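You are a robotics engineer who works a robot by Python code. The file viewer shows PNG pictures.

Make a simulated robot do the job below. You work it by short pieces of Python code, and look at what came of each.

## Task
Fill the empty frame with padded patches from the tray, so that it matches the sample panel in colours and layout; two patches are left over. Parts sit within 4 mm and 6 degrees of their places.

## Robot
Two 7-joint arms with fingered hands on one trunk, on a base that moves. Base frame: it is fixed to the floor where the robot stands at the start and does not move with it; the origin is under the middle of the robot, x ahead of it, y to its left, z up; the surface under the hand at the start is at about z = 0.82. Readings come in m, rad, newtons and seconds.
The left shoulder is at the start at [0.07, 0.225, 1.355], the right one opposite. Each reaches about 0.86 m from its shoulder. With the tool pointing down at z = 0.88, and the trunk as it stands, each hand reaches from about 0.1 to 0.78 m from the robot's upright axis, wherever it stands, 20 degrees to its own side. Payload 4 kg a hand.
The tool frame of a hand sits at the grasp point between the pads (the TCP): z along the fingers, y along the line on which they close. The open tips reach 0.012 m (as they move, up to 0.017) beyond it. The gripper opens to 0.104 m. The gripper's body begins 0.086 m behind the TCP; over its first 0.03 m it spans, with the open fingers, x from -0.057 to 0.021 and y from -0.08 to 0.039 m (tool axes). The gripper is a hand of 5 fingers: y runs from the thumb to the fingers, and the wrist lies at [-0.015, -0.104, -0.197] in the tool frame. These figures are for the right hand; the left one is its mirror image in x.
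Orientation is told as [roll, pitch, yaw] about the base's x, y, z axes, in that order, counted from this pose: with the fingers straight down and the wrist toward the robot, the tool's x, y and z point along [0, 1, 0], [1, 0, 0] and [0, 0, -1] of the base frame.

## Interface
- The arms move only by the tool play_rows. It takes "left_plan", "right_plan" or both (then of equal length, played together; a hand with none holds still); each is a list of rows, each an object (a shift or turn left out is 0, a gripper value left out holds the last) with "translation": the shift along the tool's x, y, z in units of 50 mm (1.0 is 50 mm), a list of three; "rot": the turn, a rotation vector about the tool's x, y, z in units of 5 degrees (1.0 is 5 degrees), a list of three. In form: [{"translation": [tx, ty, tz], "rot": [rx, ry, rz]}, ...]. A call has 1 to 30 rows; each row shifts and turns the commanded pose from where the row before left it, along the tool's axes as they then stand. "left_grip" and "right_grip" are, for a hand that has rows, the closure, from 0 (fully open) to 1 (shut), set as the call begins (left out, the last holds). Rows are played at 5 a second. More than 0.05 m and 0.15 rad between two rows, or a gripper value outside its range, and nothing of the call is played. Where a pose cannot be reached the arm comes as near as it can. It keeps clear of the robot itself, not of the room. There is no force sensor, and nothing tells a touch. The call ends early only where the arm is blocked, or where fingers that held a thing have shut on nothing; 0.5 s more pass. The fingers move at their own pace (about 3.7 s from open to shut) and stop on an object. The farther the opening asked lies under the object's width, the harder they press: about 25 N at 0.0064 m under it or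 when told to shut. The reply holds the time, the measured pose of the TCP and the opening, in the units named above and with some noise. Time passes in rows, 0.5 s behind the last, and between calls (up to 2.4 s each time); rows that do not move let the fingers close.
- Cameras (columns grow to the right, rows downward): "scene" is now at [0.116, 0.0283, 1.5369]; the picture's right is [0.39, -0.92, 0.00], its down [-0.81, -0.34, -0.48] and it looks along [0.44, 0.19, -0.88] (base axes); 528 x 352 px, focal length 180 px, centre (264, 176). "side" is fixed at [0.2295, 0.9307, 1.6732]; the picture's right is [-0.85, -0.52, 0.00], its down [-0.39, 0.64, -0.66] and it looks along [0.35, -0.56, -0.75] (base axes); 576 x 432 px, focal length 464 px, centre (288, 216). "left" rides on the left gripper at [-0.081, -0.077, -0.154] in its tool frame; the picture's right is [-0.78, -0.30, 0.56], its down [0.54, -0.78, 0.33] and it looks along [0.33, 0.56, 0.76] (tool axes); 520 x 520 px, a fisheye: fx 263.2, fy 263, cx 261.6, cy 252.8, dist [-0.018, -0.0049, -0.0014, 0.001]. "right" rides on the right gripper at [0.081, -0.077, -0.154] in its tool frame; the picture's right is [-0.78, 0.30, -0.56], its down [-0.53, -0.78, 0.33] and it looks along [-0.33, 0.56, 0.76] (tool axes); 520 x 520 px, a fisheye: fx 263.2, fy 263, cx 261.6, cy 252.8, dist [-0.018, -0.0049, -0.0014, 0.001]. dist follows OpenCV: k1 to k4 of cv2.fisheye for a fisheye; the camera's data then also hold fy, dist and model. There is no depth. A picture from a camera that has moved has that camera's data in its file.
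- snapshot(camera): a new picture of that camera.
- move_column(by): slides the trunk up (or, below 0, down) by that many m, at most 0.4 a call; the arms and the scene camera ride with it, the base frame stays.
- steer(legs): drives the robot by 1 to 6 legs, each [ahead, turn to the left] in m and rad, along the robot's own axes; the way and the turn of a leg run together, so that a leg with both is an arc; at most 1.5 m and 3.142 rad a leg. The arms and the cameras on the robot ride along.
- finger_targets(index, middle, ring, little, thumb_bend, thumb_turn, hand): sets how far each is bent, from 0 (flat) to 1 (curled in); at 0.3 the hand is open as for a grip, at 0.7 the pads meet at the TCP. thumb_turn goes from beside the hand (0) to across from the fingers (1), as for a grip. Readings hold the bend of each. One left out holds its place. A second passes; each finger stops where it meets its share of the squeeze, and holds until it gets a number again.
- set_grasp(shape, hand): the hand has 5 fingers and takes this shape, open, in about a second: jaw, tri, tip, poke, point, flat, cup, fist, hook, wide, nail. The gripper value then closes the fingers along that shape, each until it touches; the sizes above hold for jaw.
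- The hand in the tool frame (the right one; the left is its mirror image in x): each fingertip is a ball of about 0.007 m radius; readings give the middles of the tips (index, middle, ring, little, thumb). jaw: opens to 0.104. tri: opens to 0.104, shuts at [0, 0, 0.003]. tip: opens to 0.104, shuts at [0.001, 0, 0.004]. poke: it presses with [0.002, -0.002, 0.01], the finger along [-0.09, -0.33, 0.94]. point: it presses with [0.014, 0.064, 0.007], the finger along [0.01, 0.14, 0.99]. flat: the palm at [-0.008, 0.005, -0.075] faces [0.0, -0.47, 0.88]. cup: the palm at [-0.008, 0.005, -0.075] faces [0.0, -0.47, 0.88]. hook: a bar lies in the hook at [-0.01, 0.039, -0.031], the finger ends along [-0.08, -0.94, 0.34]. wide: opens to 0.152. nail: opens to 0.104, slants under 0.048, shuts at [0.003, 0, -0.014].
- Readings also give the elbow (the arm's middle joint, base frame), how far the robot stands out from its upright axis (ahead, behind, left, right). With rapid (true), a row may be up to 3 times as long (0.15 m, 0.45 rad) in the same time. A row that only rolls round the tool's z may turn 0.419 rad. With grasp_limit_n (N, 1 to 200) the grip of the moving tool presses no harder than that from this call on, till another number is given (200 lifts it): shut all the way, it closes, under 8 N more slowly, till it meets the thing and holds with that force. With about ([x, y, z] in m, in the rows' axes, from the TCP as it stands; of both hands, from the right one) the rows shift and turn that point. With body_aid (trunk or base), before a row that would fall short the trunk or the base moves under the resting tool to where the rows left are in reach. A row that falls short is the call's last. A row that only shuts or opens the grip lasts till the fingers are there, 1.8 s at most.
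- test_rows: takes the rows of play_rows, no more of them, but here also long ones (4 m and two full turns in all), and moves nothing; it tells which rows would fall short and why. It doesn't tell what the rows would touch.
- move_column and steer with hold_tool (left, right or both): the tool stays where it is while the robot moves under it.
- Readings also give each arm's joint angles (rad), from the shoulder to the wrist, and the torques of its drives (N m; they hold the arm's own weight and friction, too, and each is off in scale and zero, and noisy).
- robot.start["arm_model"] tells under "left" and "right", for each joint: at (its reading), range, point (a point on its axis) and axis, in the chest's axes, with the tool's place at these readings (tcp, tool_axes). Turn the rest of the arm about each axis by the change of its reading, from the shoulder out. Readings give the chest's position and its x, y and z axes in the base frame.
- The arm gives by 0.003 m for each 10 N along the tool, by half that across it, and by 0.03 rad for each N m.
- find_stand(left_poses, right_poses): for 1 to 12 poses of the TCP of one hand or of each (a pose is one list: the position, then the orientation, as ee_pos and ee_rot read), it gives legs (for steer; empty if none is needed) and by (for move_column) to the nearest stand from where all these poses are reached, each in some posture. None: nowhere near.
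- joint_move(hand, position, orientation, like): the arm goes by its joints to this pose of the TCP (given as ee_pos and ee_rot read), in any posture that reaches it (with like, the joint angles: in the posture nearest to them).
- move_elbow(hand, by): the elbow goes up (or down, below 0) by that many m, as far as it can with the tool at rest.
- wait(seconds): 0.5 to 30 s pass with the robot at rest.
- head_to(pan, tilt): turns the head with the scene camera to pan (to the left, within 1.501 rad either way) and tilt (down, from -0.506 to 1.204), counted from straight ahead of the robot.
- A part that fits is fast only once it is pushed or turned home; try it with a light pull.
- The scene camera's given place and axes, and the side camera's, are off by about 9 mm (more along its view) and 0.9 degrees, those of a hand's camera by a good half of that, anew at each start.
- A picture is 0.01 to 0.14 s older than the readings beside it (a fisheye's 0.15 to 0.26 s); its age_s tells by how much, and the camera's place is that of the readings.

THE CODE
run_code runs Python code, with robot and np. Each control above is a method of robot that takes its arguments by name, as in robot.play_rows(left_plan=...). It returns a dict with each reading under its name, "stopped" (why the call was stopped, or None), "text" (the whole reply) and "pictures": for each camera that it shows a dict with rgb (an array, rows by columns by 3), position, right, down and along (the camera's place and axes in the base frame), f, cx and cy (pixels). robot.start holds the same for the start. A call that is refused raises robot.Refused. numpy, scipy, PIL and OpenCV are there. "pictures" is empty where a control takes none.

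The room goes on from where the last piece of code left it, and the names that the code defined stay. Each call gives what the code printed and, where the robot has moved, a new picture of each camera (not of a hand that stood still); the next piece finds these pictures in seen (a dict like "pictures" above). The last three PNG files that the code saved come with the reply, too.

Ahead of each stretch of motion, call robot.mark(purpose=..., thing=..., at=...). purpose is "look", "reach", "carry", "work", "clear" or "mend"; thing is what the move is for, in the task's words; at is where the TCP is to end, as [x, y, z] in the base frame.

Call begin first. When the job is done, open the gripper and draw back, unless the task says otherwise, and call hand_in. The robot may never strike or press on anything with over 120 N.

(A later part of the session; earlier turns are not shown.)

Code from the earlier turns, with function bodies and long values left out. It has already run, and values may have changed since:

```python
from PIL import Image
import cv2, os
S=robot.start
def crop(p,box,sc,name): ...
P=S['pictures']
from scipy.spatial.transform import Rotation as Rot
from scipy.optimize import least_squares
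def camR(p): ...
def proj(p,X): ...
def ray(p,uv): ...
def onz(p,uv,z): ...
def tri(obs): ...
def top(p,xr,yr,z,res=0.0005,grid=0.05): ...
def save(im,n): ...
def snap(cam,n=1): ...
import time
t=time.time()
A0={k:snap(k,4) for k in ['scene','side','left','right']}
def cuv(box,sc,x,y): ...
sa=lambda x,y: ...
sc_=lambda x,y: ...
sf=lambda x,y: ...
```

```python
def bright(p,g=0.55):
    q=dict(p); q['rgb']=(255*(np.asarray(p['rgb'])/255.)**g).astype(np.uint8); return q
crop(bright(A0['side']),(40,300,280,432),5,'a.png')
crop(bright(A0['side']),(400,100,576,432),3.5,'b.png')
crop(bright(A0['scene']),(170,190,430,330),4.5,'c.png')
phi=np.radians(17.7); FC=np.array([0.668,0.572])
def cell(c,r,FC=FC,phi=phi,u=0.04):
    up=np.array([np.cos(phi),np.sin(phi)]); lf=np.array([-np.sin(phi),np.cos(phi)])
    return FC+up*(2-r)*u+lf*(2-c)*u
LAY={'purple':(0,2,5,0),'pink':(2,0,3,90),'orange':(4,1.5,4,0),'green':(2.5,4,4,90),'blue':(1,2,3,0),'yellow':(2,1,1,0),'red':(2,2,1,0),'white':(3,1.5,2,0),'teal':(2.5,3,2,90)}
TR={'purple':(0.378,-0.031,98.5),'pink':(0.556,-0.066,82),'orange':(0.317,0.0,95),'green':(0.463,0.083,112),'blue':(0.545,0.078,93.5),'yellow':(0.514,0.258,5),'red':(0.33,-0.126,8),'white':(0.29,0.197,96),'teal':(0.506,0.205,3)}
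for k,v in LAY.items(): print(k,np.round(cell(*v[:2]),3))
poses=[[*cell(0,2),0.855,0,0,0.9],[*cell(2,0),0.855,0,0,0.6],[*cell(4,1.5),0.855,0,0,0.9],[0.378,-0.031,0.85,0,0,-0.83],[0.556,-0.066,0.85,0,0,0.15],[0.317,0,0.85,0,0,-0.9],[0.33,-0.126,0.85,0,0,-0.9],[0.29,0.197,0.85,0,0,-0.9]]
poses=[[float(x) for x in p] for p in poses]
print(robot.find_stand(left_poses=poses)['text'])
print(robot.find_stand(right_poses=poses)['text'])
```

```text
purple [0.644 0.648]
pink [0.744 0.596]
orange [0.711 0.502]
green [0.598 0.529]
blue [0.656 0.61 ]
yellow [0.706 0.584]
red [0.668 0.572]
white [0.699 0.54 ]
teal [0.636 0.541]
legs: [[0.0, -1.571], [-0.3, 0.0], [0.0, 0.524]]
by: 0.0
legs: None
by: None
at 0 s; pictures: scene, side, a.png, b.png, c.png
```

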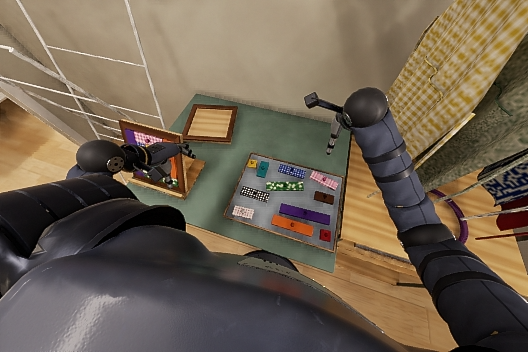

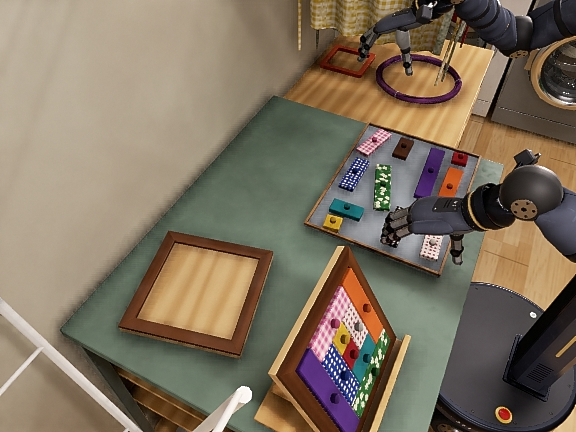

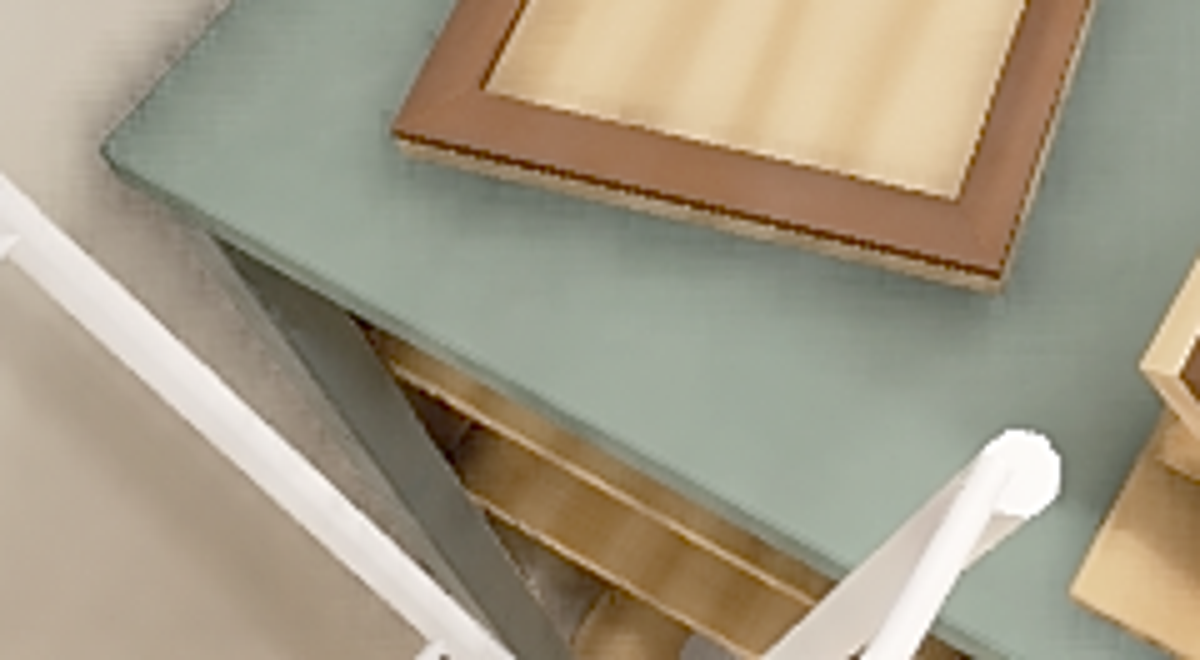

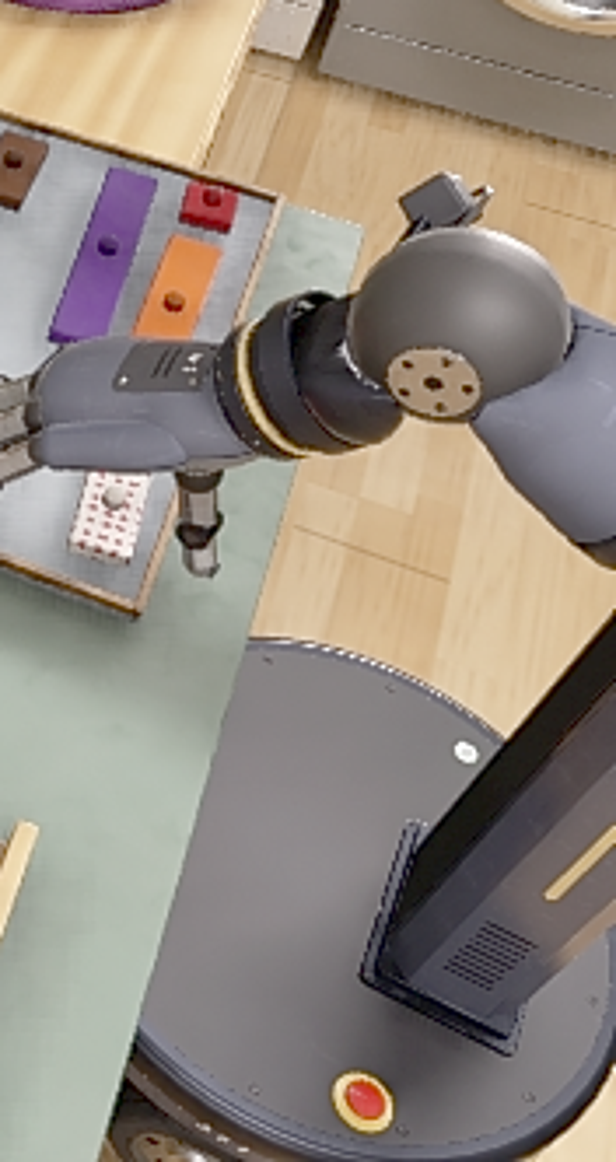

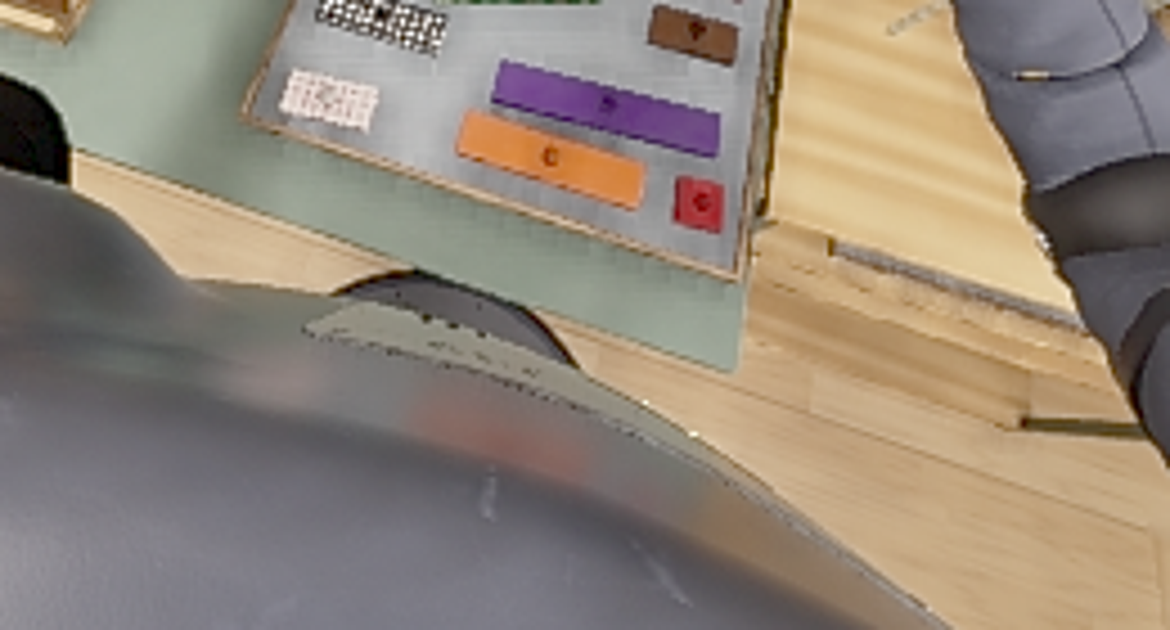

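```python
AM=S['arm_model']
def Rz(a): return np.array([[np.cos(a),-np.sin(a),0],[np.sin(a),np.cos(a),0],[0,0,1.]])
R0=np.array([[0,1,0],[1,0,0],[0,0,-1.]]).T   # columns: tool axes
def Rtool(rpy): return Rot.from_euler('xyz',rpy).as_matrix()@R0
def rpy_of(R): return Rot.from_matrix(R@R0.T).as_euler('xyz')
def rod(a,t):
    K=np.array([[0,-a[2],a[1]],[a[2],0,-a[0]],[-a[1],a[0],0]]); return np.eye(3)+np.sin(t)*K+(1-np.cos(t))*K@K
AMn={h:dict(at=np.array(m['at']),rng=np.array(m['range']),pt=np.array(m['point']),ax=np.array(m['axis'])/np.linalg.norm(m['axis'],axis=1)[:,None],tcp=np.array(m['tcp']),R=Rot.from_matrix(np.array(m['tool_axes']).T).as_matrix()) for h,m in AM.items()}
def fk(h,q):
    m=AMn[h];R=np.eye(3);t=np.zeros(3);pts=[];axs=[]
    for i in range(7):
        pts.append(R@m['pt'][i]+t);axs.append(R@m['ax'][i])
        Ri=rod(m['ax'][i],q[i]-m['at'][i]); t=t+R@(m['pt'][i]-Ri@m['pt'][i]); R=R@Ri
    return R@m['tcp']+t,R@m['R'],np.array(pts),np.array(axs)
def swivel(h,pts):
    s,e,w=pts[1],pts[3],pts[5]; n=(w-s)/np.linalg.norm(w-s); d=np.array([0,0,-1.]); d=d-n*(d@n); d/=np.linalg.norm(d)
    o=np.cross(n,d)*(1 if h=='left' else -1); v=e-s; return np.degrees(np.arctan2(v@o,v@d))
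def ikstep(h,q,p,R,qn=None,kn=0.0,it=40):
    m=AMn[h];q=q.copy()
    for i in range(it):
        t,Rc,pts,axs=fk(h,q); e=np.r_[p-t,0.3*Rot.from_matrix(R@Rc.T).as_rotvec()]
        J=np.vstack([np.cross(axs,t-pts).T,0.3*axs.T]); Ji=J.T@np.linalg.inv(J@J.T+1e-5*np.eye(6))
        dq=Ji@e
        if qn is not None and i<3: dq+=(np.eye(7)-Ji@J)@(kn*(qn-q))
        n=np.abs(dq).max(); dq*=min(1,0.3/max(n,1e-9)); q=np.clip(q+dq,m['rng'][:,0],m['rng'][:,1])
        if i>=3 and np.linalg.norm(e)<1e-5: break
    return q,np.linalg.norm(e)
EA,EB=np.array([0.412,0.468,1.047]),np.array([0.395,0.73,1.047])
def segd(a,b,c,d):
    s=np.linspace(0,1,25)[:,None]; return np.linalg.norm((a+(b-a)*s)[:,None]-(c+(d-c)*s)[None],axis=2).min()
def simpath(h,st,way,kn,q=None,zc=1.354):
    Rb=Rz(st[2]);tb=np.array([st[0],st[1],zc]); q=AMn[h]['at'].copy() if q is None else q.copy(); qn=AMn[h]['at']
    t,R,_,_=fk(h,q); p0=Rb@t+tb; y0=rpy_of(Rb@R)[2]; out=[]
    for nm,p1,y1 in way:
        p1=np.array(p1);y1=np.radians(y1)
        for s in np.linspace(0,1,9)[1:]:
            q,e=ikstep(h,q,Rb.T@(p0+(p1-p0)*s-tb),Rb.T@Rtool([0,0,y0+(y1-y0)*s]),qn,kn)
        p0,y0=p1,y1; _,_,pts,_=fk(h,q); W=pts@Rb.T+tb
        mg=np.minimum(q-AMn[h]['rng'][:,0],AMn[h]['rng'][:,1]-q)
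        out.append((nm,round(e,4),np.round(q,2),round(mg.min(),2),round(swivel(h,pts)),np.round(W[3],2),round(min(segd(W[3],W[5],EA,EB),segd(W[1],W[3],EA,EB)),3)))
    return out
print(swivel('right',fk('right',AMn['right']['at'])[2]),swivel('left',fk('left',AMn['left']['at'])[2]))
print('neighbour leg',onz(P['scene'],cuv((170,190),4.5,1020,425),0),onz(P['scene'],cuv((170,190),4.5,775,222),0),onz(P['scene'],cuv((170,190),4.5,830,247),0.75))
turn={'purple':99,'orange':103,'blue':104,'white':102,'teal':105,'pink':26,'green':-4,'yellow':13,'red':100}
yp={'purple':70,'orange':70,'blue':80,'white':80,'teal':85,'pink':55,'green':50,'yellow':55,'red':60}
way=[]
for k in ['purple','pink','blue','yellow','red','white','teal','orange','green']:
    way+= [(k+' pick',[*TR[k][:2],0.85],yp[k]-turn[k]),(k+' put',[*cell(*LAY[k][:2]),0.86],yp[k])]
for st in [(0.03,0.3,np.radians(45)),(0.03,0.3,np.radians(65))]:
    print(st)
    for o in simpath('right',st,way,0.05): print(*o)
print(robot.test_rows(right_plan=[{'translation':[2,0,2]}]))
```

```text
34.96829017235822 56.66901264469362
neighbour leg [ 0.44239915 -0.88433325  0.        ] [ 6.02961209e-01 -4.54679135e-01  2.22044605e-16] [ 0.36308642 -0.26968946  0.75      ]
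(0.03, 0.3, np.float64(0.7853981633974483))
purple pick 0.0211 [-1.15  1.37 -0.62  2.08 -0.48 -1.27  3.  ] 0.0 -156 [ 0.42 -0.08  1.31] 0.449
purple put 0.0 [ 0.86  0.39 -1.05  0.84  1.02 -0.64 -0.12] 0.79 64 [0.49 0.28 1.16] 0.164
pink pick 0.0381 [-1.15  0.7   0.63  1.48 -1.06  0.37  2.02] 0.0 108 [ 0.24 -0.12  1.24] 0.449
pink put 0.0 [ 0.84  0.28 -0.45  0.52 -2.41  0.68  2.82] 0.18 34 [0.47 0.31 1.15] 0.182
blue pick 0.1064 [ 0.   -0.36  1.3   2.04 -2.86  1.05  3.  ] 0.0 -9 [0.17 0.26 1.04] 0.298
blue put 0.0 [ 0.67  0.31 -0.44  0.86 -2.25  0.89  2.48] 0.53 34 [0.45 0.27 1.12] 0.165
yellow pick 0.0 [-0.58  0.21  0.39  2.03 -2.62  0.91  2.9 ] 0.1 41 [0.18 0.02 1.08] 0.293
yellow put 0.0 [ 0.63  0.28 -0.27  0.89 -2.64  0.83  2.94] 0.06 25 [0.44 0.27 1.11] 0.164
red pick 0.0226 [-0.58 -0.4   1.52  1.91 -2.5   0.83  3.  ] 0.0 53 [0.04 0.15 1.09] 0.437
red put 0.0 [ 0.48  0.24 -0.14  1.1  -2.68  0.94  2.84] 0.17 19 [0.41 0.26 1.08] 0.15
white pick 0.2484 [-0.97 -0.4   0.42  2.35 -2.86  0.43  3.  ] 0.0 55 [-0.02  0.1   1.17] 0.34
white put 0.0 [ 0.62  0.43 -0.36  0.87 -2.12  0.93  2.32] 0.68 37 [0.47 0.23 1.12] 0.218
teal pick 0.2272 [-0.05 -0.4   1.02  2.26 -2.86  0.95  3.  ] 0.0 -14 [0.15 0.27 1.04] 0.276
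teal put 0.0 [ 0.47  0.47 -0.4   1.16 -2.16  0.96  2.44] 0.56 41 [0.45 0.2  1.1 ] 0.201
orange pick 0.2414 [-0.64 -0.4   1.22  2.28 -2.76  0.7   3.  ] 0.0 47 [0.03 0.14 1.1 ] 0.44
orange put 0.0 [ 0.49  0.38 -0.06  1.02 -2.37  1.    2.43] 0.49 24 [0.44 0.22 1.09] 0.22
green pick 0.0007 [-1.15  0.49  0.55  1.9  -1.66  0.51  2.17] 0.0 102 [ 0.18 -0.11  1.22] 0.449
green put 0.0348 [ 0.19  0.11 -0.01  1.52 -2.86  1.06  3.  ] 0.0 8 [0.32 0.22 1.04] 0.113
(0.03, 0.3, np.float64(1.1344640137963142))
purple pick 0.1558 [-1.15  1.09 -0.62  1.96 -0.61 -1.32  3.  ] 0.0 -150 [0.46 0.02 1.27] 0.392
purple put 0.0 [ 0.63  0.95 -1.06  1.26  0.97 -0.51  0.31] 1.22 88 [0.55 0.27 1.19] 0.196
pink pick 0.174 [-1.15  1.3  -0.95  1.26 -1.36 -1.14  3.  ] 0.0 -141 [0.51 0.05 1.3 ] 0.394
pink put 0.0 [ 0.78  1.03 -1.31  1.04  1.16 -0.38  0.4 ] 1.01 102 [0.57 0.27 1.23] 0.252
blue pick 0.1132 [-0.16  1.58 -1.63  1.96 -0.22 -1.05  3.  ] 0.0 -159 [0.56 0.12 1.34] 0.364
blue put 0.0 [ 1.1   1.07 -1.87  1.25  1.74 -0.18 -0.21] 0.69 119 [0.58 0.29 1.27] 0.232
yellow pick 0.0 [-0.25  1.56 -1.34  2.04 -0.78 -0.94  2.59] 0.41 -178 [0.56 0.13 1.33] 0.293
yellow put 0.0 [ 0.64  1.09 -1.19  1.26  0.85 -0.44  0.7 ] 1.22 100 [0.57 0.24 1.22] 0.233
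red pick 0.6079 [-1.15  0.89  0.    2.42 -0.92 -1.46  3.  ] 0.0 115 [ 0.42 -0.01  1.25] 0.221
red put 0.0 [ 0.07  0.76 -0.14  1.41  0.71 -0.79  0.1 ] 1.1 58 [0.48 0.21 1.12] 0.19
white pick 0.1067 [-1.15 -0.35  0.01  2.25 -0.94 -0.87  1.79] 0.0 -128 [0.05 0.07 1.21] 0.28
white put 0.0 [ 0.3   1.1  -0.69  1.2   1.63 -0.51 -0.6 ] 1.17 92 [0.55 0.2  1.2 ] 0.267
teal pick 0.0 [-0.97  0.17  0.41  2.15 -0.23 -1.13  1.49] 0.18 77 [0.21 0.01 1.16] 0.242
teal put 0.0 [ 0.18  1.14 -0.68  1.43  1.44 -0.46 -0.4 ] 1.08 94 [0.55 0.18 1.21] 0.229
orange pick 0.1599 [-1.15 -0.4   0.68  2.05 -0.09 -0.37  1.19] 0.0 107 [0.04 0.07 1.21] 0.391
orange put 0.0 [-0.    1.04 -0.29  1.29  1.33 -0.56 -0.35] 1.15 84 [0.53 0.17 1.18] 0.272
green pick 0.0 [-1.1  -0.05  0.96  1.75  1.64 -0.84 -1.36] 0.05 91 [0.14 0.01 1.19] 0.395
green put 0.0 [-0.14  0.28  0.32  1.75  0.3  -1.04  0.01] 0.68 24 [0.34 0.2  1.04] 0.118
{'stopped': None, 'text': 'every row is in reach\nright fingertips at the last pose, as now bent (base frame): [[0.6, 0.089, 1.0], [0.601, 0.072, 0.999], [0.601, 0.055, 1.003], [0.599, 0.04, 1.022], [0.483, 0.083, 1.001]]', 'every row is in reach': '', 'right fingertips at the last pose, as now bent (base frame)': [[0.6, 0.089, 1.0], [0.601, 0.072, 0.999], [0.601, 0.055, 1.003], [0.599, 0.04, 1.022], [0.483, 0.083, 1.001]], 'pictures': {}}
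at 0 s; pictures: scene, side
```

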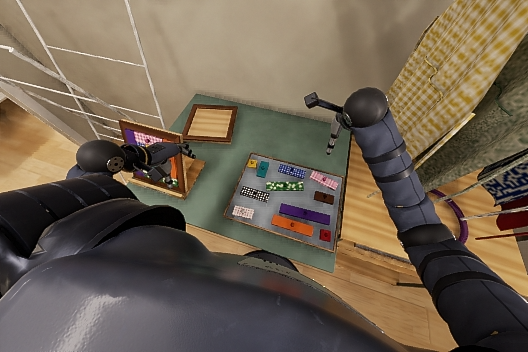

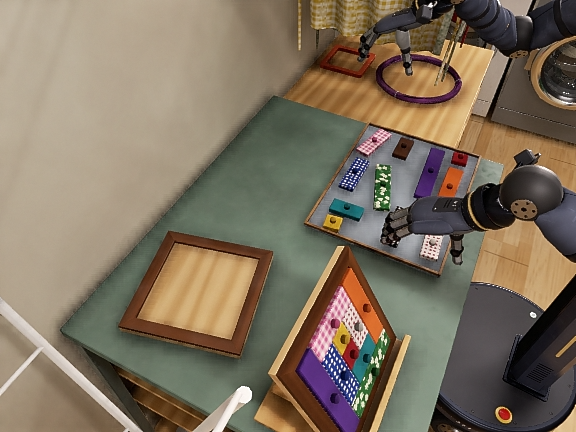

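```python
for h in ['right','left']:
    t,R,pts,axs=fk(h,np.zeros(7)); print(h,np.round(t,4)); print(np.round(R,3)); print(np.round(np.c_[pts,axs],3))
```

```text
right [ 0.0348 -0.2101 -0.8604]
[[ 0.     0.799 -0.602]
 [ 1.    -0.     0.   ]
 [-0.    -0.602 -0.799]]
[[ 0.07  -0.155  0.     0.    -1.    -0.   ]
 [ 0.07  -0.225  0.    -1.     0.    -0.   ]
 [ 0.07  -0.225 -0.099  0.     0.    -1.   ]
 [ 0.09  -0.225 -0.33  -0.    -1.    -0.   ]
 [ 0.07  -0.225 -0.429  0.     0.    -1.   ]
 [ 0.07  -0.225 -0.64  -0.    -1.    -0.   ]
 [ 0.07  -0.225 -0.695  0.     0.    -1.   ]]
left [ 0.0347  0.21   -0.8602]
[[-0.     0.799 -0.602]
 [ 1.     0.     0.   ]
 [ 0.    -0.602 -0.799]]
[[ 0.07   0.155  0.     0.    -1.    -0.   ]
 [ 0.07   0.225  0.     1.     0.     0.   ]
 [ 0.07   0.225 -0.099 -0.    -0.     1.   ]
 [ 0.09   0.225 -0.33   0.    -1.    -0.   ]
 [ 0.07   0.225 -0.429 -0.    -0.     1.   ]
 [ 0.07   0.225 -0.64   0.    -1.    -0.   ]
 [ 0.07   0.225 -0.695 -0.    -0.     1.   ]]
at 0 s; pictures: none, as the robot has not moved
```

```python
def nrm(v): return v/np.linalg.norm(v,axis=-1,keepdims=True)
def aik(h,st,p,yaw,sw,zc=1.354):
    # p (...,3) world, yaw, sw (...) rad
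    sg=-1 if h=='right' else 1
    p,yaw,sw=np.broadcast_arrays(p,np.asarray(yaw)[...,None],np.asarray(sw)[...,None]); yaw=yaw[...,0]-st[2]; sw=sw[...,0]
    Rb=Rz(st[2]);tb=np.array([st[0],st[1],zc]); pc=(p-tb)@Rb
    c,s=np.cos(yaw),np.sin(yaw);z=0*c
    R=np.stack([np.stack([-s,c,z],-1),np.stack([c,s,z],-1),np.stack([z,z,z-1],-1)],-1)
    W=pc+R@np.array([0.015*sg,-0.1045,-0.197]); Sh=np.array([0.07,0.225*sg,0]); d=W-Sh; L=np.linalg.norm(d,axis=-1); n=d/L[...,None]
    a=np.hypot(.33,.02);b=np.hypot(.31,.02); cs=np.clip((L**2-a*a-b*b)/(2*a*b),-1,1); q4=np.arccos(cs)+np.arctan2(.02,.33)+np.arctan2(.02,.31)
    al=np.arccos(np.clip((a*a+L**2-b*b)/(2*a*L),-1,1))
    dn=nrm(np.array([0,0,-1.])+n*n[...,2:3]); o=np.cross(n,dn)*sg; v=dn*np.cos(sw)[...,None]+o*np.sin(sw)[...,None]
    E=Sh+a*(n*np.cos(al)[...,None]+v*np.sin(al)[...,None]); al2=al+np.arctan2(.02,.33)
    uz=-(n*np.cos(al2)[...,None]+v*np.sin(al2)[...,None]); ux=n*np.sin(al2)[...,None]-v*np.cos(al2)[...,None]; uy=np.cross(uz,ux)
    q2=sg*np.arcsin(-uz[...,1]); q1=-np.arctan2(uz[...,0],uz[...,2]); q3=sg*np.arctan2(ux[...,1],uy[...,1])
    c4,s4=np.cos(q4)[...,None],np.sin(q4)[...,None]; Rf=np.stack([ux*c4+uz*s4,uy,-ux*s4+uz*c4],-1)
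    Rt0=np.array([[0,.7987,-.6018],[1,0,0],[0,-.6018,-.7987]]); M=np.swapaxes(Rf,-1,-2)@R@Rt0.T
    q6=-np.arccos(np.clip(M[...,2,2],-1,1)); q5=sg*np.arctan2(M[...,1,2],M[...,0,2]); q7=sg*np.arctan2(M[...,2,1],-M[...,2,0])
    q=np.stack([q1,q2,q3,q4,q5,q6,q7],-1); rg=AMn[h]['rng']; mg=np.minimum(q-rg[:,0],rg[:,1]-q).min(-1)
    Ew=E@Rb.T+tb;Ww=W@Rb.T+tb
    ts=np.linspace(0,1,12); F=Ew[...,None,:]+(Ww-Ew)[...,None,:]*ts[:,None]; u=(EB-EA); tt=np.clip(((F-EA)@u)/(u@u),0,1)
    cl=np.linalg.norm(F-EA-tt[...,None]*u,axis=-1).min(-1)
    return q,mg,L,Ew,Ww,cl,E,W
print(aik('right',(0,0,0),np.array([0.5417,-0.0175,1.102]),0.,np.radians(35))[0],aik('left',(0,0,0),np.array([0.2809,0.3896,1.0456]),0.,np.radians(56.7))[0])
turns={'purple':[99,-81],'orange':[103,-77],'blue':[104,-76],'white':[102,-78],'teal':[105,-75],'pink':[26],'green':[-4],'yellow':[13,103,-77],'red':[10,100,-80]}
def score(h,st,zc=1.354,sws=(30,45,60),verbose=False):
    ys=np.radians(np.arange(-30,141,10))[:,None]; sw=np.radians(np.array(sws))[None]; tot=[]
    def f(p,y):
        q,mg,L,Ew,Ww,cl,E,W=aik(h,st,np.array(p),y,sw,zc)
        return np.minimum.reduce([mg,(0.638-L)*15,(cl-0.075)*8,-q[...,5]]).min(1)
    for k in LAY:
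        b=None; pp=f([*cell(*LAY[k][:2]),0.858],ys)
        for t in turns[k]:
            s=np.minimum.reduce([pp,f([*TR[k][:2],0.85],ys-np.radians(t)),f([*TR[k][:2],0.90],ys-np.radians(t))]); i=s.argmax()
            if b is None or s[i]>b[0]: b=(s[i],t,np.degrees(ys[i,0]))
            if verbose: print(k,t,np.round(s,2))
        tot.append(b)
    return min(b[0] for b in tot),tot
for h,hs in [('right',range(-20,50,5)),('left',range(-80,20,10))]:
  for x in (0.0,0.04,0.08,0.12):
    res=[]
    for y in np.arange(0,0.56,0.05):
        for hd in hs:
            for zc in (1.28,1.354,1.42):
                res.append((round(score(h,(x,y,np.radians(hd)),zc)[0],2),round(y,2),hd,zc))
    res.sort(reverse=True); print(h,x,[tuple(map(float,r)) for r in res[:6]])
```

```text
[ 0.76852023  0.14097447 -0.79903365  1.84668134  0.19248434 -1.82730894
  0.841115  ] [-0.77278046  0.50046762  0.78861546  2.51315     0.89762725 -1.29579854
  0.02314338]
right 0.0 [(0.17, 0.45, 40.0, 1.42), (0.15, 0.4, 45.0, 1.42), (0.14, 0.5, 25.0, 1.354), (0.13, 0.55, 20.0, 1.354), (0.13, 0.5, 30.0, 1.354), (0.11, 0.45, 40.0, 1.354)]
right 0.04 [(0.22, 0.45, 35.0, 1.42), (0.21, 0.5, 25.0, 1.42), (0.19, 0.45, 30.0, 1.42), (0.14, 0.55, 20.0, 1.42), (0.14, 0.55, 10.0, 1.354), (0.13, 0.55, 15.0, 1.354)]
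right 0.08 [(0.25, 0.5, 20.0, 1.42), (0.2, 0.55, 10.0, 1.42), (0.2, 0.5, 25.0, 1.42), (0.18, 0.5, 15.0, 1.42), (0.17, 0.45, 35.0, 1.42), (0.15, 0.55, 15.0, 1.42)]
right 0.12 [(0.25, 0.55, 5.0, 1.42), (0.22, 0.5, 15.0, 1.42), (0.21, 0.55, 10.0, 1.42), (0.21, 0.5, 10.0, 1.42), (0.2, 0.45, 30.0, 1.42), (0.19, 0.5, 20.0, 1.42)]
left 0.0 [(0.03, 0.3, -50.0, 1.42), (0.02, 0.25, -40.0, 1.42), (0.01, 0.2, -30.0, 1.42), (-0.01, 0.35, -60.0, 1.42), (-0.02, 0.4, -70.0, 1.42), (-0.02, 0.4, -80.0, 1.42)]
left 0.04 [(-0.02, 0.2, -20.0, 1.42), (-0.02, 0.2, -30.0, 1.42), (-0.03, 0.25, -40.0, 1.42), (-0.03, 0.15, -20.0, 1.42), (-0.05, 0.25, -50.0, 1.42), (-0.07, 0.35, -80.0, 1.42)]
left 0.08 [(-0.01, 0.15, -10.0, 1.42), (-0.04, 0.2, -20.0, 1.42), (-0.05, 0.2, -30.0, 1.42), (-0.05, 0.15, -20.0, 1.42), (-0.06, 0.3, -70.0, 1.42), (-0.06, 0.2, -40.0, 1.42)]
left 0.12 [(-0.03, 0.15, -10.0, 1.42), (-0.04, 0.25, -60.0, 1.42), (-0.05, 0.3, -80.0, 1.42), (-0.05, 0.25, -70.0, 1.42), (-0.05, 0.2, -50.0, 1.42), (-0.05, 0.15, 0.0, 1.42)]
at 0 s; pictures: none, as the robot has not moved
```

```python
np.set_printoptions(linewidth=200,suppress=True)
def table(h,st,zc,p,ys,sws=(20,35,50,65,80)):
    q,mg,L,Ew,Ww,cl,E,W=aik(h,st,np.array(p),np.radians(ys)[:,None],np.radians(np.array(sws))[None],zc)
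    rg=AMn[h]['rng']; j=np.minimum(q-rg[:,0],rg[:,1]-q).argmin(-1)+1
    for i,y in enumerate(ys): print('   yaw',y,'L %.3f'%L[i,0],' | '.join('%.2f j%d q6%.1f cl%.2f'%(mg[i,k],j[i,k],q[i,k,5],min(cl[i,k],.99)) for k in range(len(sws))))
st=(0.04,0.33,np.radians(30))
for k in ['purple','pink','green']:
    print(k,'put'); table('right',st,1.354,[*cell(*LAY[k][:2]),0.858],[20,50,80,110])
for k in ['purple','orange','white','red','blue','teal']:
    print(k,'pick'); table('right',st,1.354,[*TR[k][:2],0.85],[-50,-20,10,50,90,130])
```

```text
purple put
   yaw 20 L 0.622 0.23 j2 q6-0.9 cl0.07 | 0.29 j2 q6-0.9 cl0.08 | 0.33 j2 q6-0.9 cl0.09 | 0.36 j2 q6-0.9 cl0.10 | 0.37 j2 q6-0.8 cl0.11
   yaw 50 L 0.617 0.32 j2 q6-0.8 cl0.10 | 0.39 j2 q6-0.7 cl0.11 | 0.44 j2 q6-0.7 cl0.12 | 0.47 j2 q6-0.6 cl0.13 | 0.48 j2 q6-0.6 cl0.14
   yaw 80 L 0.641 0.16 j4 q6-0.7 cl0.14 | 0.16 j4 q6-0.7 cl0.14 | 0.16 j4 q6-0.7 cl0.15 | 0.16 j4 q6-0.6 cl0.15 | 0.16 j4 q6-0.6 cl0.15
   yaw 110 L 0.684 0.09 j4 q6-1.1 cl0.17 | 0.09 j4 q6-1.0 cl0.17 | 0.09 j4 q6-1.0 cl0.17 | 0.09 j4 q6-1.0 cl0.17 | 0.09 j4 q6-1.0 cl0.17
pink put
   yaw 20 L 0.650 0.09 j4 q6-0.6 cl0.15 | 0.09 j4 q6-0.6 cl0.15 | 0.09 j4 q6-0.6 cl0.15 | 0.09 j4 q6-0.6 cl0.15 | 0.09 j4 q6-0.6 cl0.15
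   yaw 50 L 0.655 0.09 j4 q6-0.5 cl0.18 | 0.09 j4 q6-0.5 cl0.18 | 0.09 j4 q6-0.5 cl0.18 | 0.09 j4 q6-0.5 cl0.18 | 0.09 j4 q6-0.5 cl0.18
   yaw 80 L 0.686 0.09 j4 q6-0.8 cl0.20 | 0.09 j4 q6-0.8 cl0.20 | 0.09 j4 q6-0.8 cl0.20 | 0.09 j4 q6-0.8 cl0.20 | 0.09 j4 q6-0.8 cl0.20
   yaw 110 L 0.733 0.09 j4 q6-1.2 cl0.22 | 0.09 j4 q6-1.2 cl0.22 | 0.09 j4 q6-1.1 cl0.22 | 0.09 j4 q6-1.1 cl0.22 | 0.09 j4 q6-1.1 cl0.22
green put
   yaw 20 L 0.519 0.52 j2 q6-1.2 cl0.07 | 0.64 j2 q6-1.2 cl0.08 | 0.74 j2 q6-1.2 cl0.09 | 0.81 j2 q6-1.1 cl0.09 | 0.83 j2 q6-1.1 cl0.09
   yaw 50 L 0.520 0.56 j2 q6-1.0 cl0.12 | 0.70 j2 q6-0.9 cl0.13 | 0.81 j2 q6-0.9 cl0.13 | 0.89 j2 q6-0.8 cl0.13 | 0.93 j2 q6-0.7 cl0.13
   yaw 80 L 0.547 0.57 j2 q6-1.1 cl0.16 | 0.70 j2 q6-1.0 cl0.17 | 0.81 j2 q6-0.8 cl0.18 | 0.89 j2 q6-0.7 cl0.18 | 0.93 j2 q6-0.6 cl0.19
   yaw 110 L 0.591 0.54 j2 q6-1.3 cl0.18 | 0.64 j2 q6-1.2 cl0.19 | 0.72 j2 q6-1.1 cl0.21 | 0.79 j2 q6-1.0 cl0.21 | 0.82 j2 q6-0.8 cl0.22
purple pick
   yaw -50 L 0.345 -0.07 j2 q6-0.9 cl0.40 | 0.04 j2 q6-0.9 cl0.43 | 0.19 j2 q6-1.0 cl0.44 | 0.27 j1 q6-1.0 cl0.44 | 0.16 j1 q6-1.0 cl0.44
   yaw -20 L 0.361 -0.04 j2 q6-1.1 cl0.39 | 0.01 j2 q6-1.0 cl0.45 | 0.11 j2 q6-0.8 cl0.48 | 0.24 j2 q6-0.7 cl0.50 | 0.16 j1 q6-0.6 cl0.50
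   yaw 10 L 0.391 0.11 j2 q6-1.4 cl0.40 | 0.14 j2 q6-1.2 cl0.46 | 0.21 j2 q6-1.1 cl0.51 | 0.32 j2 q6-0.9 cl0.54 | 0.17 j1 q6-0.7 cl0.55
   yaw 50 L 0.437 0.21 j6 q6-1.8 cl0.43 | 0.37 j2 q6-1.6 cl0.49 | 0.44 j2 q6-1.4 cl0.54 | 0.35 j1 q6-1.2 cl0.57 | 0.19 j1 q6-1.0 cl0.59
   yaw 90 L 0.469 -0.08 j6 q6-2.1 cl0.45 | 0.07 j6 q6-1.9 cl0.50 | 0.24 j6 q6-1.8 cl0.55 | 0.41 j1 q6-1.6 cl0.58 | 0.26 j1 q6-1.4 cl0.60
   yaw 130 L 0.477 -0.27 j6 q6-2.3 cl0.45 | -0.15 j6 q6-2.2 cl0.50 | -0.00 j6 q6-2.0 cl0.54 | 0.17 j6 q6-1.8 cl0.56 | 0.35 j1 q6-1.6 cl0.57
orange pick
   yaw -50 L 0.324 -0.34 j2 q6-0.8 cl0.36 | -0.28 j2 q6-0.8 cl0.41 | -0.17 j2 q6-0.8 cl0.43 | -0.01 j2 q6-0.8 cl0.43 | 0.14 j1 q6-0.9 cl0.43
   yaw -20 L 0.341 -0.21 j2 q6-1.2 cl0.33 | -0.23 j2 q6-1.0 cl0.40 | -0.19 j2 q6-0.9 cl0.45 | -0.09 j2 q6-0.7 cl0.48 | 0.06 j2 q6-0.6 cl0.49
   yaw 10 L 0.368 -0.05 j2 q6-1.5 cl0.36 | -0.07 j2 q6-1.3 cl0.42 | -0.04 j2 q6-1.2 cl0.48 | 0.05 j2 q6-1.0 cl0.52 | 0.17 j2 q6-0.8 cl0.54
   yaw 50 L 0.405 0.12 j6 q6-1.9 cl0.40 | 0.16 j2 q6-1.7 cl0.46 | 0.21 j2 q6-1.5 cl0.52 | 0.30 j2 q6-1.3 cl0.56 | 0.17 j1 q6-1.1 cl0.57
   yaw 90 L 0.429 -0.14 j6 q6-2.1 cl0.43 | 0.02 j6 q6-2.0 cl0.49 | 0.20 j6 q6-1.8 cl0.54 | 0.35 j1 q6-1.6 cl0.56 | 0.20 j1 q6-1.4 cl0.58
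   yaw 130 L 0.431 -0.29 j6 q6-2.3 cl0.44 | -0.18 j6 q6-2.2 cl0.49 | -0.02 j6 q6-2.0 cl0.52 | 0.16 j6 q6-1.8 cl0.54 | 0.26 j1 q6-1.6 cl0.54
white pick
   yaw -50 L 0.322 -0.05 j6 q6-2.1 cl0.28 | -0.05 j6 q6-2.1 cl0.28 | -0.01 j7 q6-2.0 cl0.28 | 0.09 j6 q6-1.9 cl0.28 | 0.05 j3 q6-1.8 cl0.26
   yaw -20 L 0.312 0.06 j6 q6-1.9 cl0.34 | 0.01 j7 q6-2.0 cl0.33 | -0.03 j7 q6-1.9 cl0.30 | -0.18 j3 q6-1.9 cl0.26 | -0.32 j3 q6-1.8 cl0.22
   yaw 10 L 0.308 -0.56 j3 q6-1.9 cl0.18 | -0.43 j3 q6-1.8 cl0.15 | -0.28 j3 q6-1.7 cl0.16 | -0.34 j2 q6-1.5 cl0.20 | -0.53 j2 q6-1.4 cl0.27
   yaw 50 L 0.314 -0.44 j2 q6-1.5 cl0.36 | -0.35 j2 q6-1.4 cl0.39 | -0.21 j2 q6-1.2 cl0.40 | -0.02 j2 q6-1.0 cl0.40 | 0.13 j1 q6-0.8 cl0.40
   yaw 90 L 0.330 -0.05 j2 q6-1.7 cl0.39 | 0.12 j2 q6-1.6 cl0.39 | 0.31 j2 q6-1.4 cl0.39 | 0.24 j1 q6-1.2 cl0.39 | 0.17 j1 q6-1.0 cl0.39
   yaw 130 L 0.347 0.06 j6 q6-1.9 cl0.34 | 0.22 j6 q6-1.8 cl0.34 | 0.39 j4 q6-1.6 cl0.34 | 0.39 j4 q6-1.4 cl0.34 | 0.39 j1 q6-1.2 cl0.34
red pick
   yaw -50 L 0.383 0.05 j2 q6-1.0 cl0.38 | 0.06 j2 q6-0.9 cl0.45 | 0.11 j2 q6-0.9 cl0.50 | 0.21 j2 q6-0.8 cl0.53 | 0.17 j1 q6-0.7 cl0.55
   yaw -20 L 0.412 0.16 j2 q6-1.3 cl0.40 | 0.14 j2 q6-1.1 cl0.46 | 0.16 j2 q6-0.9 cl0.51 | 0.23 j2 q6-0.8 cl0.56 | 0.17 j1 q6-0.6 cl0.59
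   yaw 10 L 0.450 0.31 j2 q6-1.6 cl0.43 | 0.29 j2 q6-1.4 cl0.48 | 0.30 j2 q6-1.2 cl0.53 | 0.34 j1 q6-1.0 cl0.58 | 0.17 j1 q6-0.8 cl0.62
   yaw 50 L 0.497 0.10 j6 q6-1.9 cl0.47 | 0.25 j6 q6-1.8 cl0.51 | 0.42 j6 q6-1.6 cl0.56 | 0.35 j1 q6-1.4 cl0.60 | 0.19 j1 q6-1.2 cl0.64
   yaw 90 L 0.522 -0.15 j6 q6-2.2 cl0.48 | -0.03 j6 q6-2.0 cl0.52 | 0.12 j6 q6-1.9 cl0.57 | 0.28 j6 q6-1.7 cl0.61 | 0.24 j1 q6-1.6 cl0.64
   yaw 130 L 0.517 -0.26 j6 q6-2.3 cl0.47 | -0.19 j6 q6-2.2 cl0.52 | -0.07 j6 q6-2.1 cl0.56 | 0.08 j6 q6-1.9 cl0.60 | 0.24 j6 q6-1.8 cl0.63
blue pick
   yaw -50 L 0.399 0.52 j2 q6-1.4 cl0.32 | 0.58 j6 q6-1.4 cl0.32 | 0.54 j6 q6-1.5 cl0.32 | 0.52 j6 q6-1.5 cl0.32 | 0.53 j6 q6-1.5 cl0.32
   yaw -20 L 0.389 0.42 j2 q6-1.1 cl0.37 | 0.55 j4 q6-1.1 cl0.37 | 0.55 j4 q6-1.1 cl0.37 | 0.54 j1 q6-1.1 cl0.37 | 0.51 j1 q6-1.1 cl0.37
   yaw 10 L 0.404 0.40 j2 q6-1.1 cl0.41 | 0.56 j2 q6-1.0 cl0.42 | 0.58 j1 q6-0.9 cl0.42 | 0.49 j1 q6-0.8 cl0.42 | 0.41 j1 q6-0.7 cl0.42
   yaw 50 L 0.451 0.54 j2 q6-1.4 cl0.43 | 0.68 j2 q6-1.3 cl0.46 | 0.67 j1 q6-1.1 cl0.48 | 0.56 j1 q6-0.9 cl0.49 | 0.46 j1 q6-0.7 cl0.49
   yaw 90 L 0.503 0.21 j6 q6-1.8 cl0.43 | 0.37 j6 q6-1.6 cl0.47 | 0.54 j6 q6-1.5 cl0.50 | 0.71 j6 q6-1.3 cl0.51 | 0.69 j1 q6-1.1 cl0.52
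   yaw 130 L 0.538 -0.06 j6 q6-2.1 cl0.41 | 0.06 j6 q6-1.9 cl0.45 | 0.21 j6 q6-1.8 cl0.48 | 0.36 j6 q6-1.6 cl0.49 | 0.52 j6 q6-1.5 cl0.50
teal pick
   yaw -50 L 0.389 0.34 j6 q6-1.7 cl0.19 | 0.26 j6 q6-1.7 cl0.19 | 0.22 j6 q6-1.8 cl0.19 | 0.22 j6 q6-1.8 cl0.19 | 0.26 j6 q6-1.7 cl0.19
   yaw -20 L 0.365 0.46 j4 q6-1.3 cl0.24 | 0.46 j4 q6-1.3 cl0.24 | 0.46 j4 q6-1.4 cl0.24 | 0.46 j4 q6-1.4 cl0.24 | 0.46 j4 q6-1.4 cl0.24
   yaw 10 L 0.362 0.45 j4 q6-1.0 cl0.30 | 0.45 j4 q6-1.0 cl0.30 | 0.45 j4 q6-1.0 cl0.30 | 0.45 j4 q6-1.0 cl0.30 | 0.45 j4 q6-1.0 cl0.30
   yaw 50 L 0.392 0.45 j2 q6-1.2 cl0.35 | 0.56 j4 q6-1.1 cl0.35 | 0.56 j4 q6-0.9 cl0.35 | 0.56 j4 q6-0.8 cl0.35 | 0.56 j4 q6-0.6 cl0.35
   yaw 90 L 0.440 0.38 j6 q6-1.6 cl0.37 | 0.55 j6 q6-1.5 cl0.38 | 0.74 j6 q6-1.3 cl0.38 | 0.76 j4 q6-1.1 cl0.38 | 0.76 j4 q6-0.9 cl0.38
   yaw 130 L 0.483 0.05 j6 q6-2.0 cl0.35 | 0.20 j6 q6-1.8 cl0.37 | 0.38 j6 q6-1.6 cl0.38 | 0.56 j6 q6-1.4 cl0.38 | 0.75 j6 q6-1.3 cl0.38
at 0 s; pictures: none, as the robot has not moved
```

```python
from scipy.ndimage import map_coordinates, gaussian_filter1d
from scipy.spatial import ConvexHull
def flt(p): return p['flt'] if 'flt' in p else np.asarray(p['rgb']).astype(float)
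def samp(im,uv): return np.stack([map_coordinates(im[...,c],[uv[...,1],uv[...,0]],order=1,mode='nearest') for c in range(3)],-1)
def adj(p,d):
    # camera corrected by d (3 shifts in camera axes, 3 rotvec in camera axes)
    q=dict(p); C=camR(p); U,_,Vt=np.linalg.svd(C); C=U@Vt
    q['position']=p['position']+d[:3]@C; C2=Rot.from_rotvec(d[3:]).as_matrix().T@C
    q['right'],q['down'],q['along']=C2; return q
def boxpts(loc,x,y,a,L,Wd,z0,z1):
    loc=np.asarray(loc,float); c,s=np.cos(a),np.sin(a); u=loc[...,0]*L/2; v=loc[...,1]*Wd/2
    return np.stack([x+c*u-s*v,y+s*u+c*v,z0+(z1-z0)*loc[...,2]],-1)
def sil(p,bx,step=0.004,inner=False,m=0.004):
    # silhouette samples in unit coords; returns loc, tangent loc, outward loc
    x,y,a,L,Wd,z0,z1=bx; d=p['position'][:2]-[x,y]; cu=d@[np.cos(a),np.sin(a)]; cv=d@[-np.sin(a),np.cos(a)]; out=[]
    for ax,sg in [(0,1),(0,-1),(1,1),(1,-1)]:
        vis=(sg*(cu,cv)[ax]>(L,Wd)[ax]/2); ln=(Wd,L)[ax]
        if inner: vis=not vis
        for t in np.linspace(-1+2*m/ln,1-2*m/ln,max(3,int(ln/step))):
            l=[0,0,0 if vis else 1]; l[ax]=sg; l[1-ax]=t; tg=[0,0,0]; tg[1-ax]=0.01; o=[0,0,0]; o[ax]=sg*0.01
            out.append((l,tg,o))
    o=np.array(out,float); return o[:,0],o[:,1],o[:,2]
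def findedge(p,X,Xt,Xo,rng=3.,thr=18,first=True):
    uv=proj(p,X); t=nrm(proj(p,Xt)-uv); n=np.stack([-t[:,1],t[:,0]],-1); n*=np.sign(((proj(p,Xo)-uv)*n).sum(1))[:,None]
    s=np.arange(rng+1.5,-rng-1.51,-0.1); pr=samp(flt(p),uv[:,None]+n[:,None]*s[None,:,None])
    g=np.linalg.norm(gaussian_filter1d(pr,6,axis=1,order=1),axis=-1)*10; e=np.full((len(X),2),np.nan); gg=np.zeros(len(X))
    for i in range(len(X)):
        gi=g[i]; pk=[j for j in range(12,len(s)-12) if gi[j]>=gi[j-1] and gi[j]>gi[j+1] and gi[j]>thr]
        if not pk: continue
        mx=max(gi[j] for j in pk); j=[j for j in pk if gi[j]>(0.5 if first else 0.999)*mx][0]
        e[i]=uv[i]+n[i]*s[j]; gg[i]=gi[j]
    return e,n,gg
NL={k:v[2] for k,v in LAY.items()}; NL.update(brown=2,black=3); TR.update(brown=(0.476,-0.083,95),black=(0.379,0.19,94.5))
def overlay(p,boxes,box,sc,name,pts=None,extra=None):
    im=np.array(Image.fromarray(np.asarray(p['rgb']).astype(np.uint8)).crop(box).resize((int((box[2]-box[0])*sc),int((box[3]-box[1])*sc)),Image.BICUBIC))
    T=lambda uv:np.round(((uv-np.array(box[:2])+0.5)*sc-0.5)*16).astype(np.int32)
    for bx in boxes:
        for zz,col in ((1,(0,255,0)),(0,(0,255,255))):
            c=np.array([[1,1,zz],[1,-1,zz],[-1,-1,zz],[-1,1,zz],[1,1,zz]],float); l=np.concatenate([np.linspace(c[i],c[i+1],12) for i in range(4)])
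            cv2.polylines(im,[T(proj(p,boxpts(l,*bx)))],False,col,1,cv2.LINE_AA,4)
    for X in (extra or []): cv2.polylines(im,[T(proj(p,X))],False,(255,255,0),1,cv2.LINE_AA,4)
    if pts is not None:
        for e in pts:
            if np.isfinite(e[0]): cv2.circle(im,tuple(map(int,T(e))),24,(255,0,255),-1,cv2.LINE_AA,4)
    if name: save(im,name)
    return im
# coarse correspondences: knob tops and tray corners
sb=lambda x,y:cuv((290,110),5,x,y); rb=lambda x,y:cuv((0,200),4,x,y); lc=lambda x,y:cuv((300,50),4.5,x,y); s6=lambda x,y:cuv((100,210),6,x,y); l3=lambda x,y:cuv((0,100),3.3,x,y); c45=lambda x,y:cuv((0,0),4.5,x,y)
CO={'t1':dict(side=sb(72,568),scene=sc_(605,290),right=rb(110,57),left=lc(78,532)),
't2':dict(side=sb(395,62),scene=sc_(977,384),right=rb(977,521),left=lc(686,88)),
't3':dict(side=sb(957,230),scene=sc_(940,688),right=rb(797,1172)),
't4':dict(side=sb(751,824),scene=sc_(493,545),left=lc(584,1160)),
'kyellow':dict(side=sb(215,547),scene=sc_(609,329),right=rb(72,203),left=lc(199,549)),
'kteal':dict(side=sb(285,479),scene=sc_(651,351),right=rb(156,301),left=lc(321,485)),
'kpink':dict(side=sb(423,145),scene=sc_(898,394),right=rb(787,551),left=lc(671,155)),
'kpurple':dict(side=sb(705,296),scene=sc_(822,532),right=rb(545,910),left=lc(922,407)),
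'korange':dict(side=sb(798,377),scene=sc_(770,578),right=rb(421,1008)),
'kred':dict(side=sb(854,228),scene=sc_(905,619),right=rb(734,1085)),
'kwhite':dict(side=sb(715,657),left=lc(685,907)),
'f1':dict(side=s6(411,126),scene=c45(1069,479),left=l3(716,198),right=(58,89)),
'f2':dict(side=s6(1038,249),scene=c45(1038,638),left=l3(883,319)),
'f3':dict(side=s6(109,695),scene=c45(869,469))}
cams=['scene','side','left','right']; names=list(CO)
sig={'scene':[.006,.006,.009,.01,.01,.01],'side':[.006,.006,.009,.01,.01,.01],'left':[.003,.003,.005,.006,.006,.006],'right':[.003,.003,.005,.006,.006,.006]}
def res(v):
    cc={c:adj(P[c],v[6*i:6*i+6]) for i,c in enumerate(cams)}; r=[v[6*i:6*i+6]/sig[c] for i,c in enumerate(cams)]
    for j,nm in enumerate(names):
        X=np.r_[v[27+2*j:29+2*j],v[24+'tkf'.index(nm[0])]]
        for c,uv in CO[nm].items(): r.append((proj(cc[c],X)-uv)/0.4)
    return np.concatenate(r)
v0=np.r_[np.zeros(24),.83,.845,.835,np.concatenate([tri([(P[c],uv) for c,uv in CO[n].items()])[0][:2] for n in names])]
s=least_squares(res,v0,loss='soft_l1'); v=s.x; print(np.round(v[:24].reshape(4,6),4),v[24:27],np.sqrt(np.mean(s.fun[24:]**2))*.4)
for j,n in enumerate(names): print(n,np.round(v[27+2*j:29+2*j],4))
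CD={c:v[6*i:6*i+6] for i,c in enumerate(cams)}
save(top(adj(A0['right'],CD['right']),(0.24,0.62),(-0.18,0.31),v[25]-0.01,0.0004),'a.png')
save(top(adj(A0['side'],CD['side']),(0.49,0.85),(0.39,0.75),v[26],0.0004),'b.png')
```

```text
[[-0.005  -0.0037  0.003  -0.0055  0.0014  0.0117]
 [ 0.0035  0.0016 -0.0035  0.0029  0.0035 -0.0042]
 [ 0.0006 -0.0004 -0.0086  0.0028  0.0017 -0.0055]
 [-0.0002 -0.0005  0.0091 -0.0072 -0.0008 -0.0001]] [0.83070314 0.84589935 0.83836033] 0.27812216628777875
t1 [0.5691 0.2935]
t2 [ 0.6055 -0.1452]
t3 [ 0.2793 -0.1731]
t4 [0.2417 0.266 ]
kyellow [0.51   0.2588]
kteal [0.5018 0.2028]
kpink [ 0.5513 -0.0641]
kpurple [ 0.3742 -0.0291]
korange [0.3126 0.0022]
kred [ 0.3247 -0.1245]
kwhite [0.2865 0.1982]
f1 [0.8216 0.4899]
f2 [0.5818 0.4096]
f3 [0.7427 0.7274]
at 0 s; pictures: a.png, b.png
```

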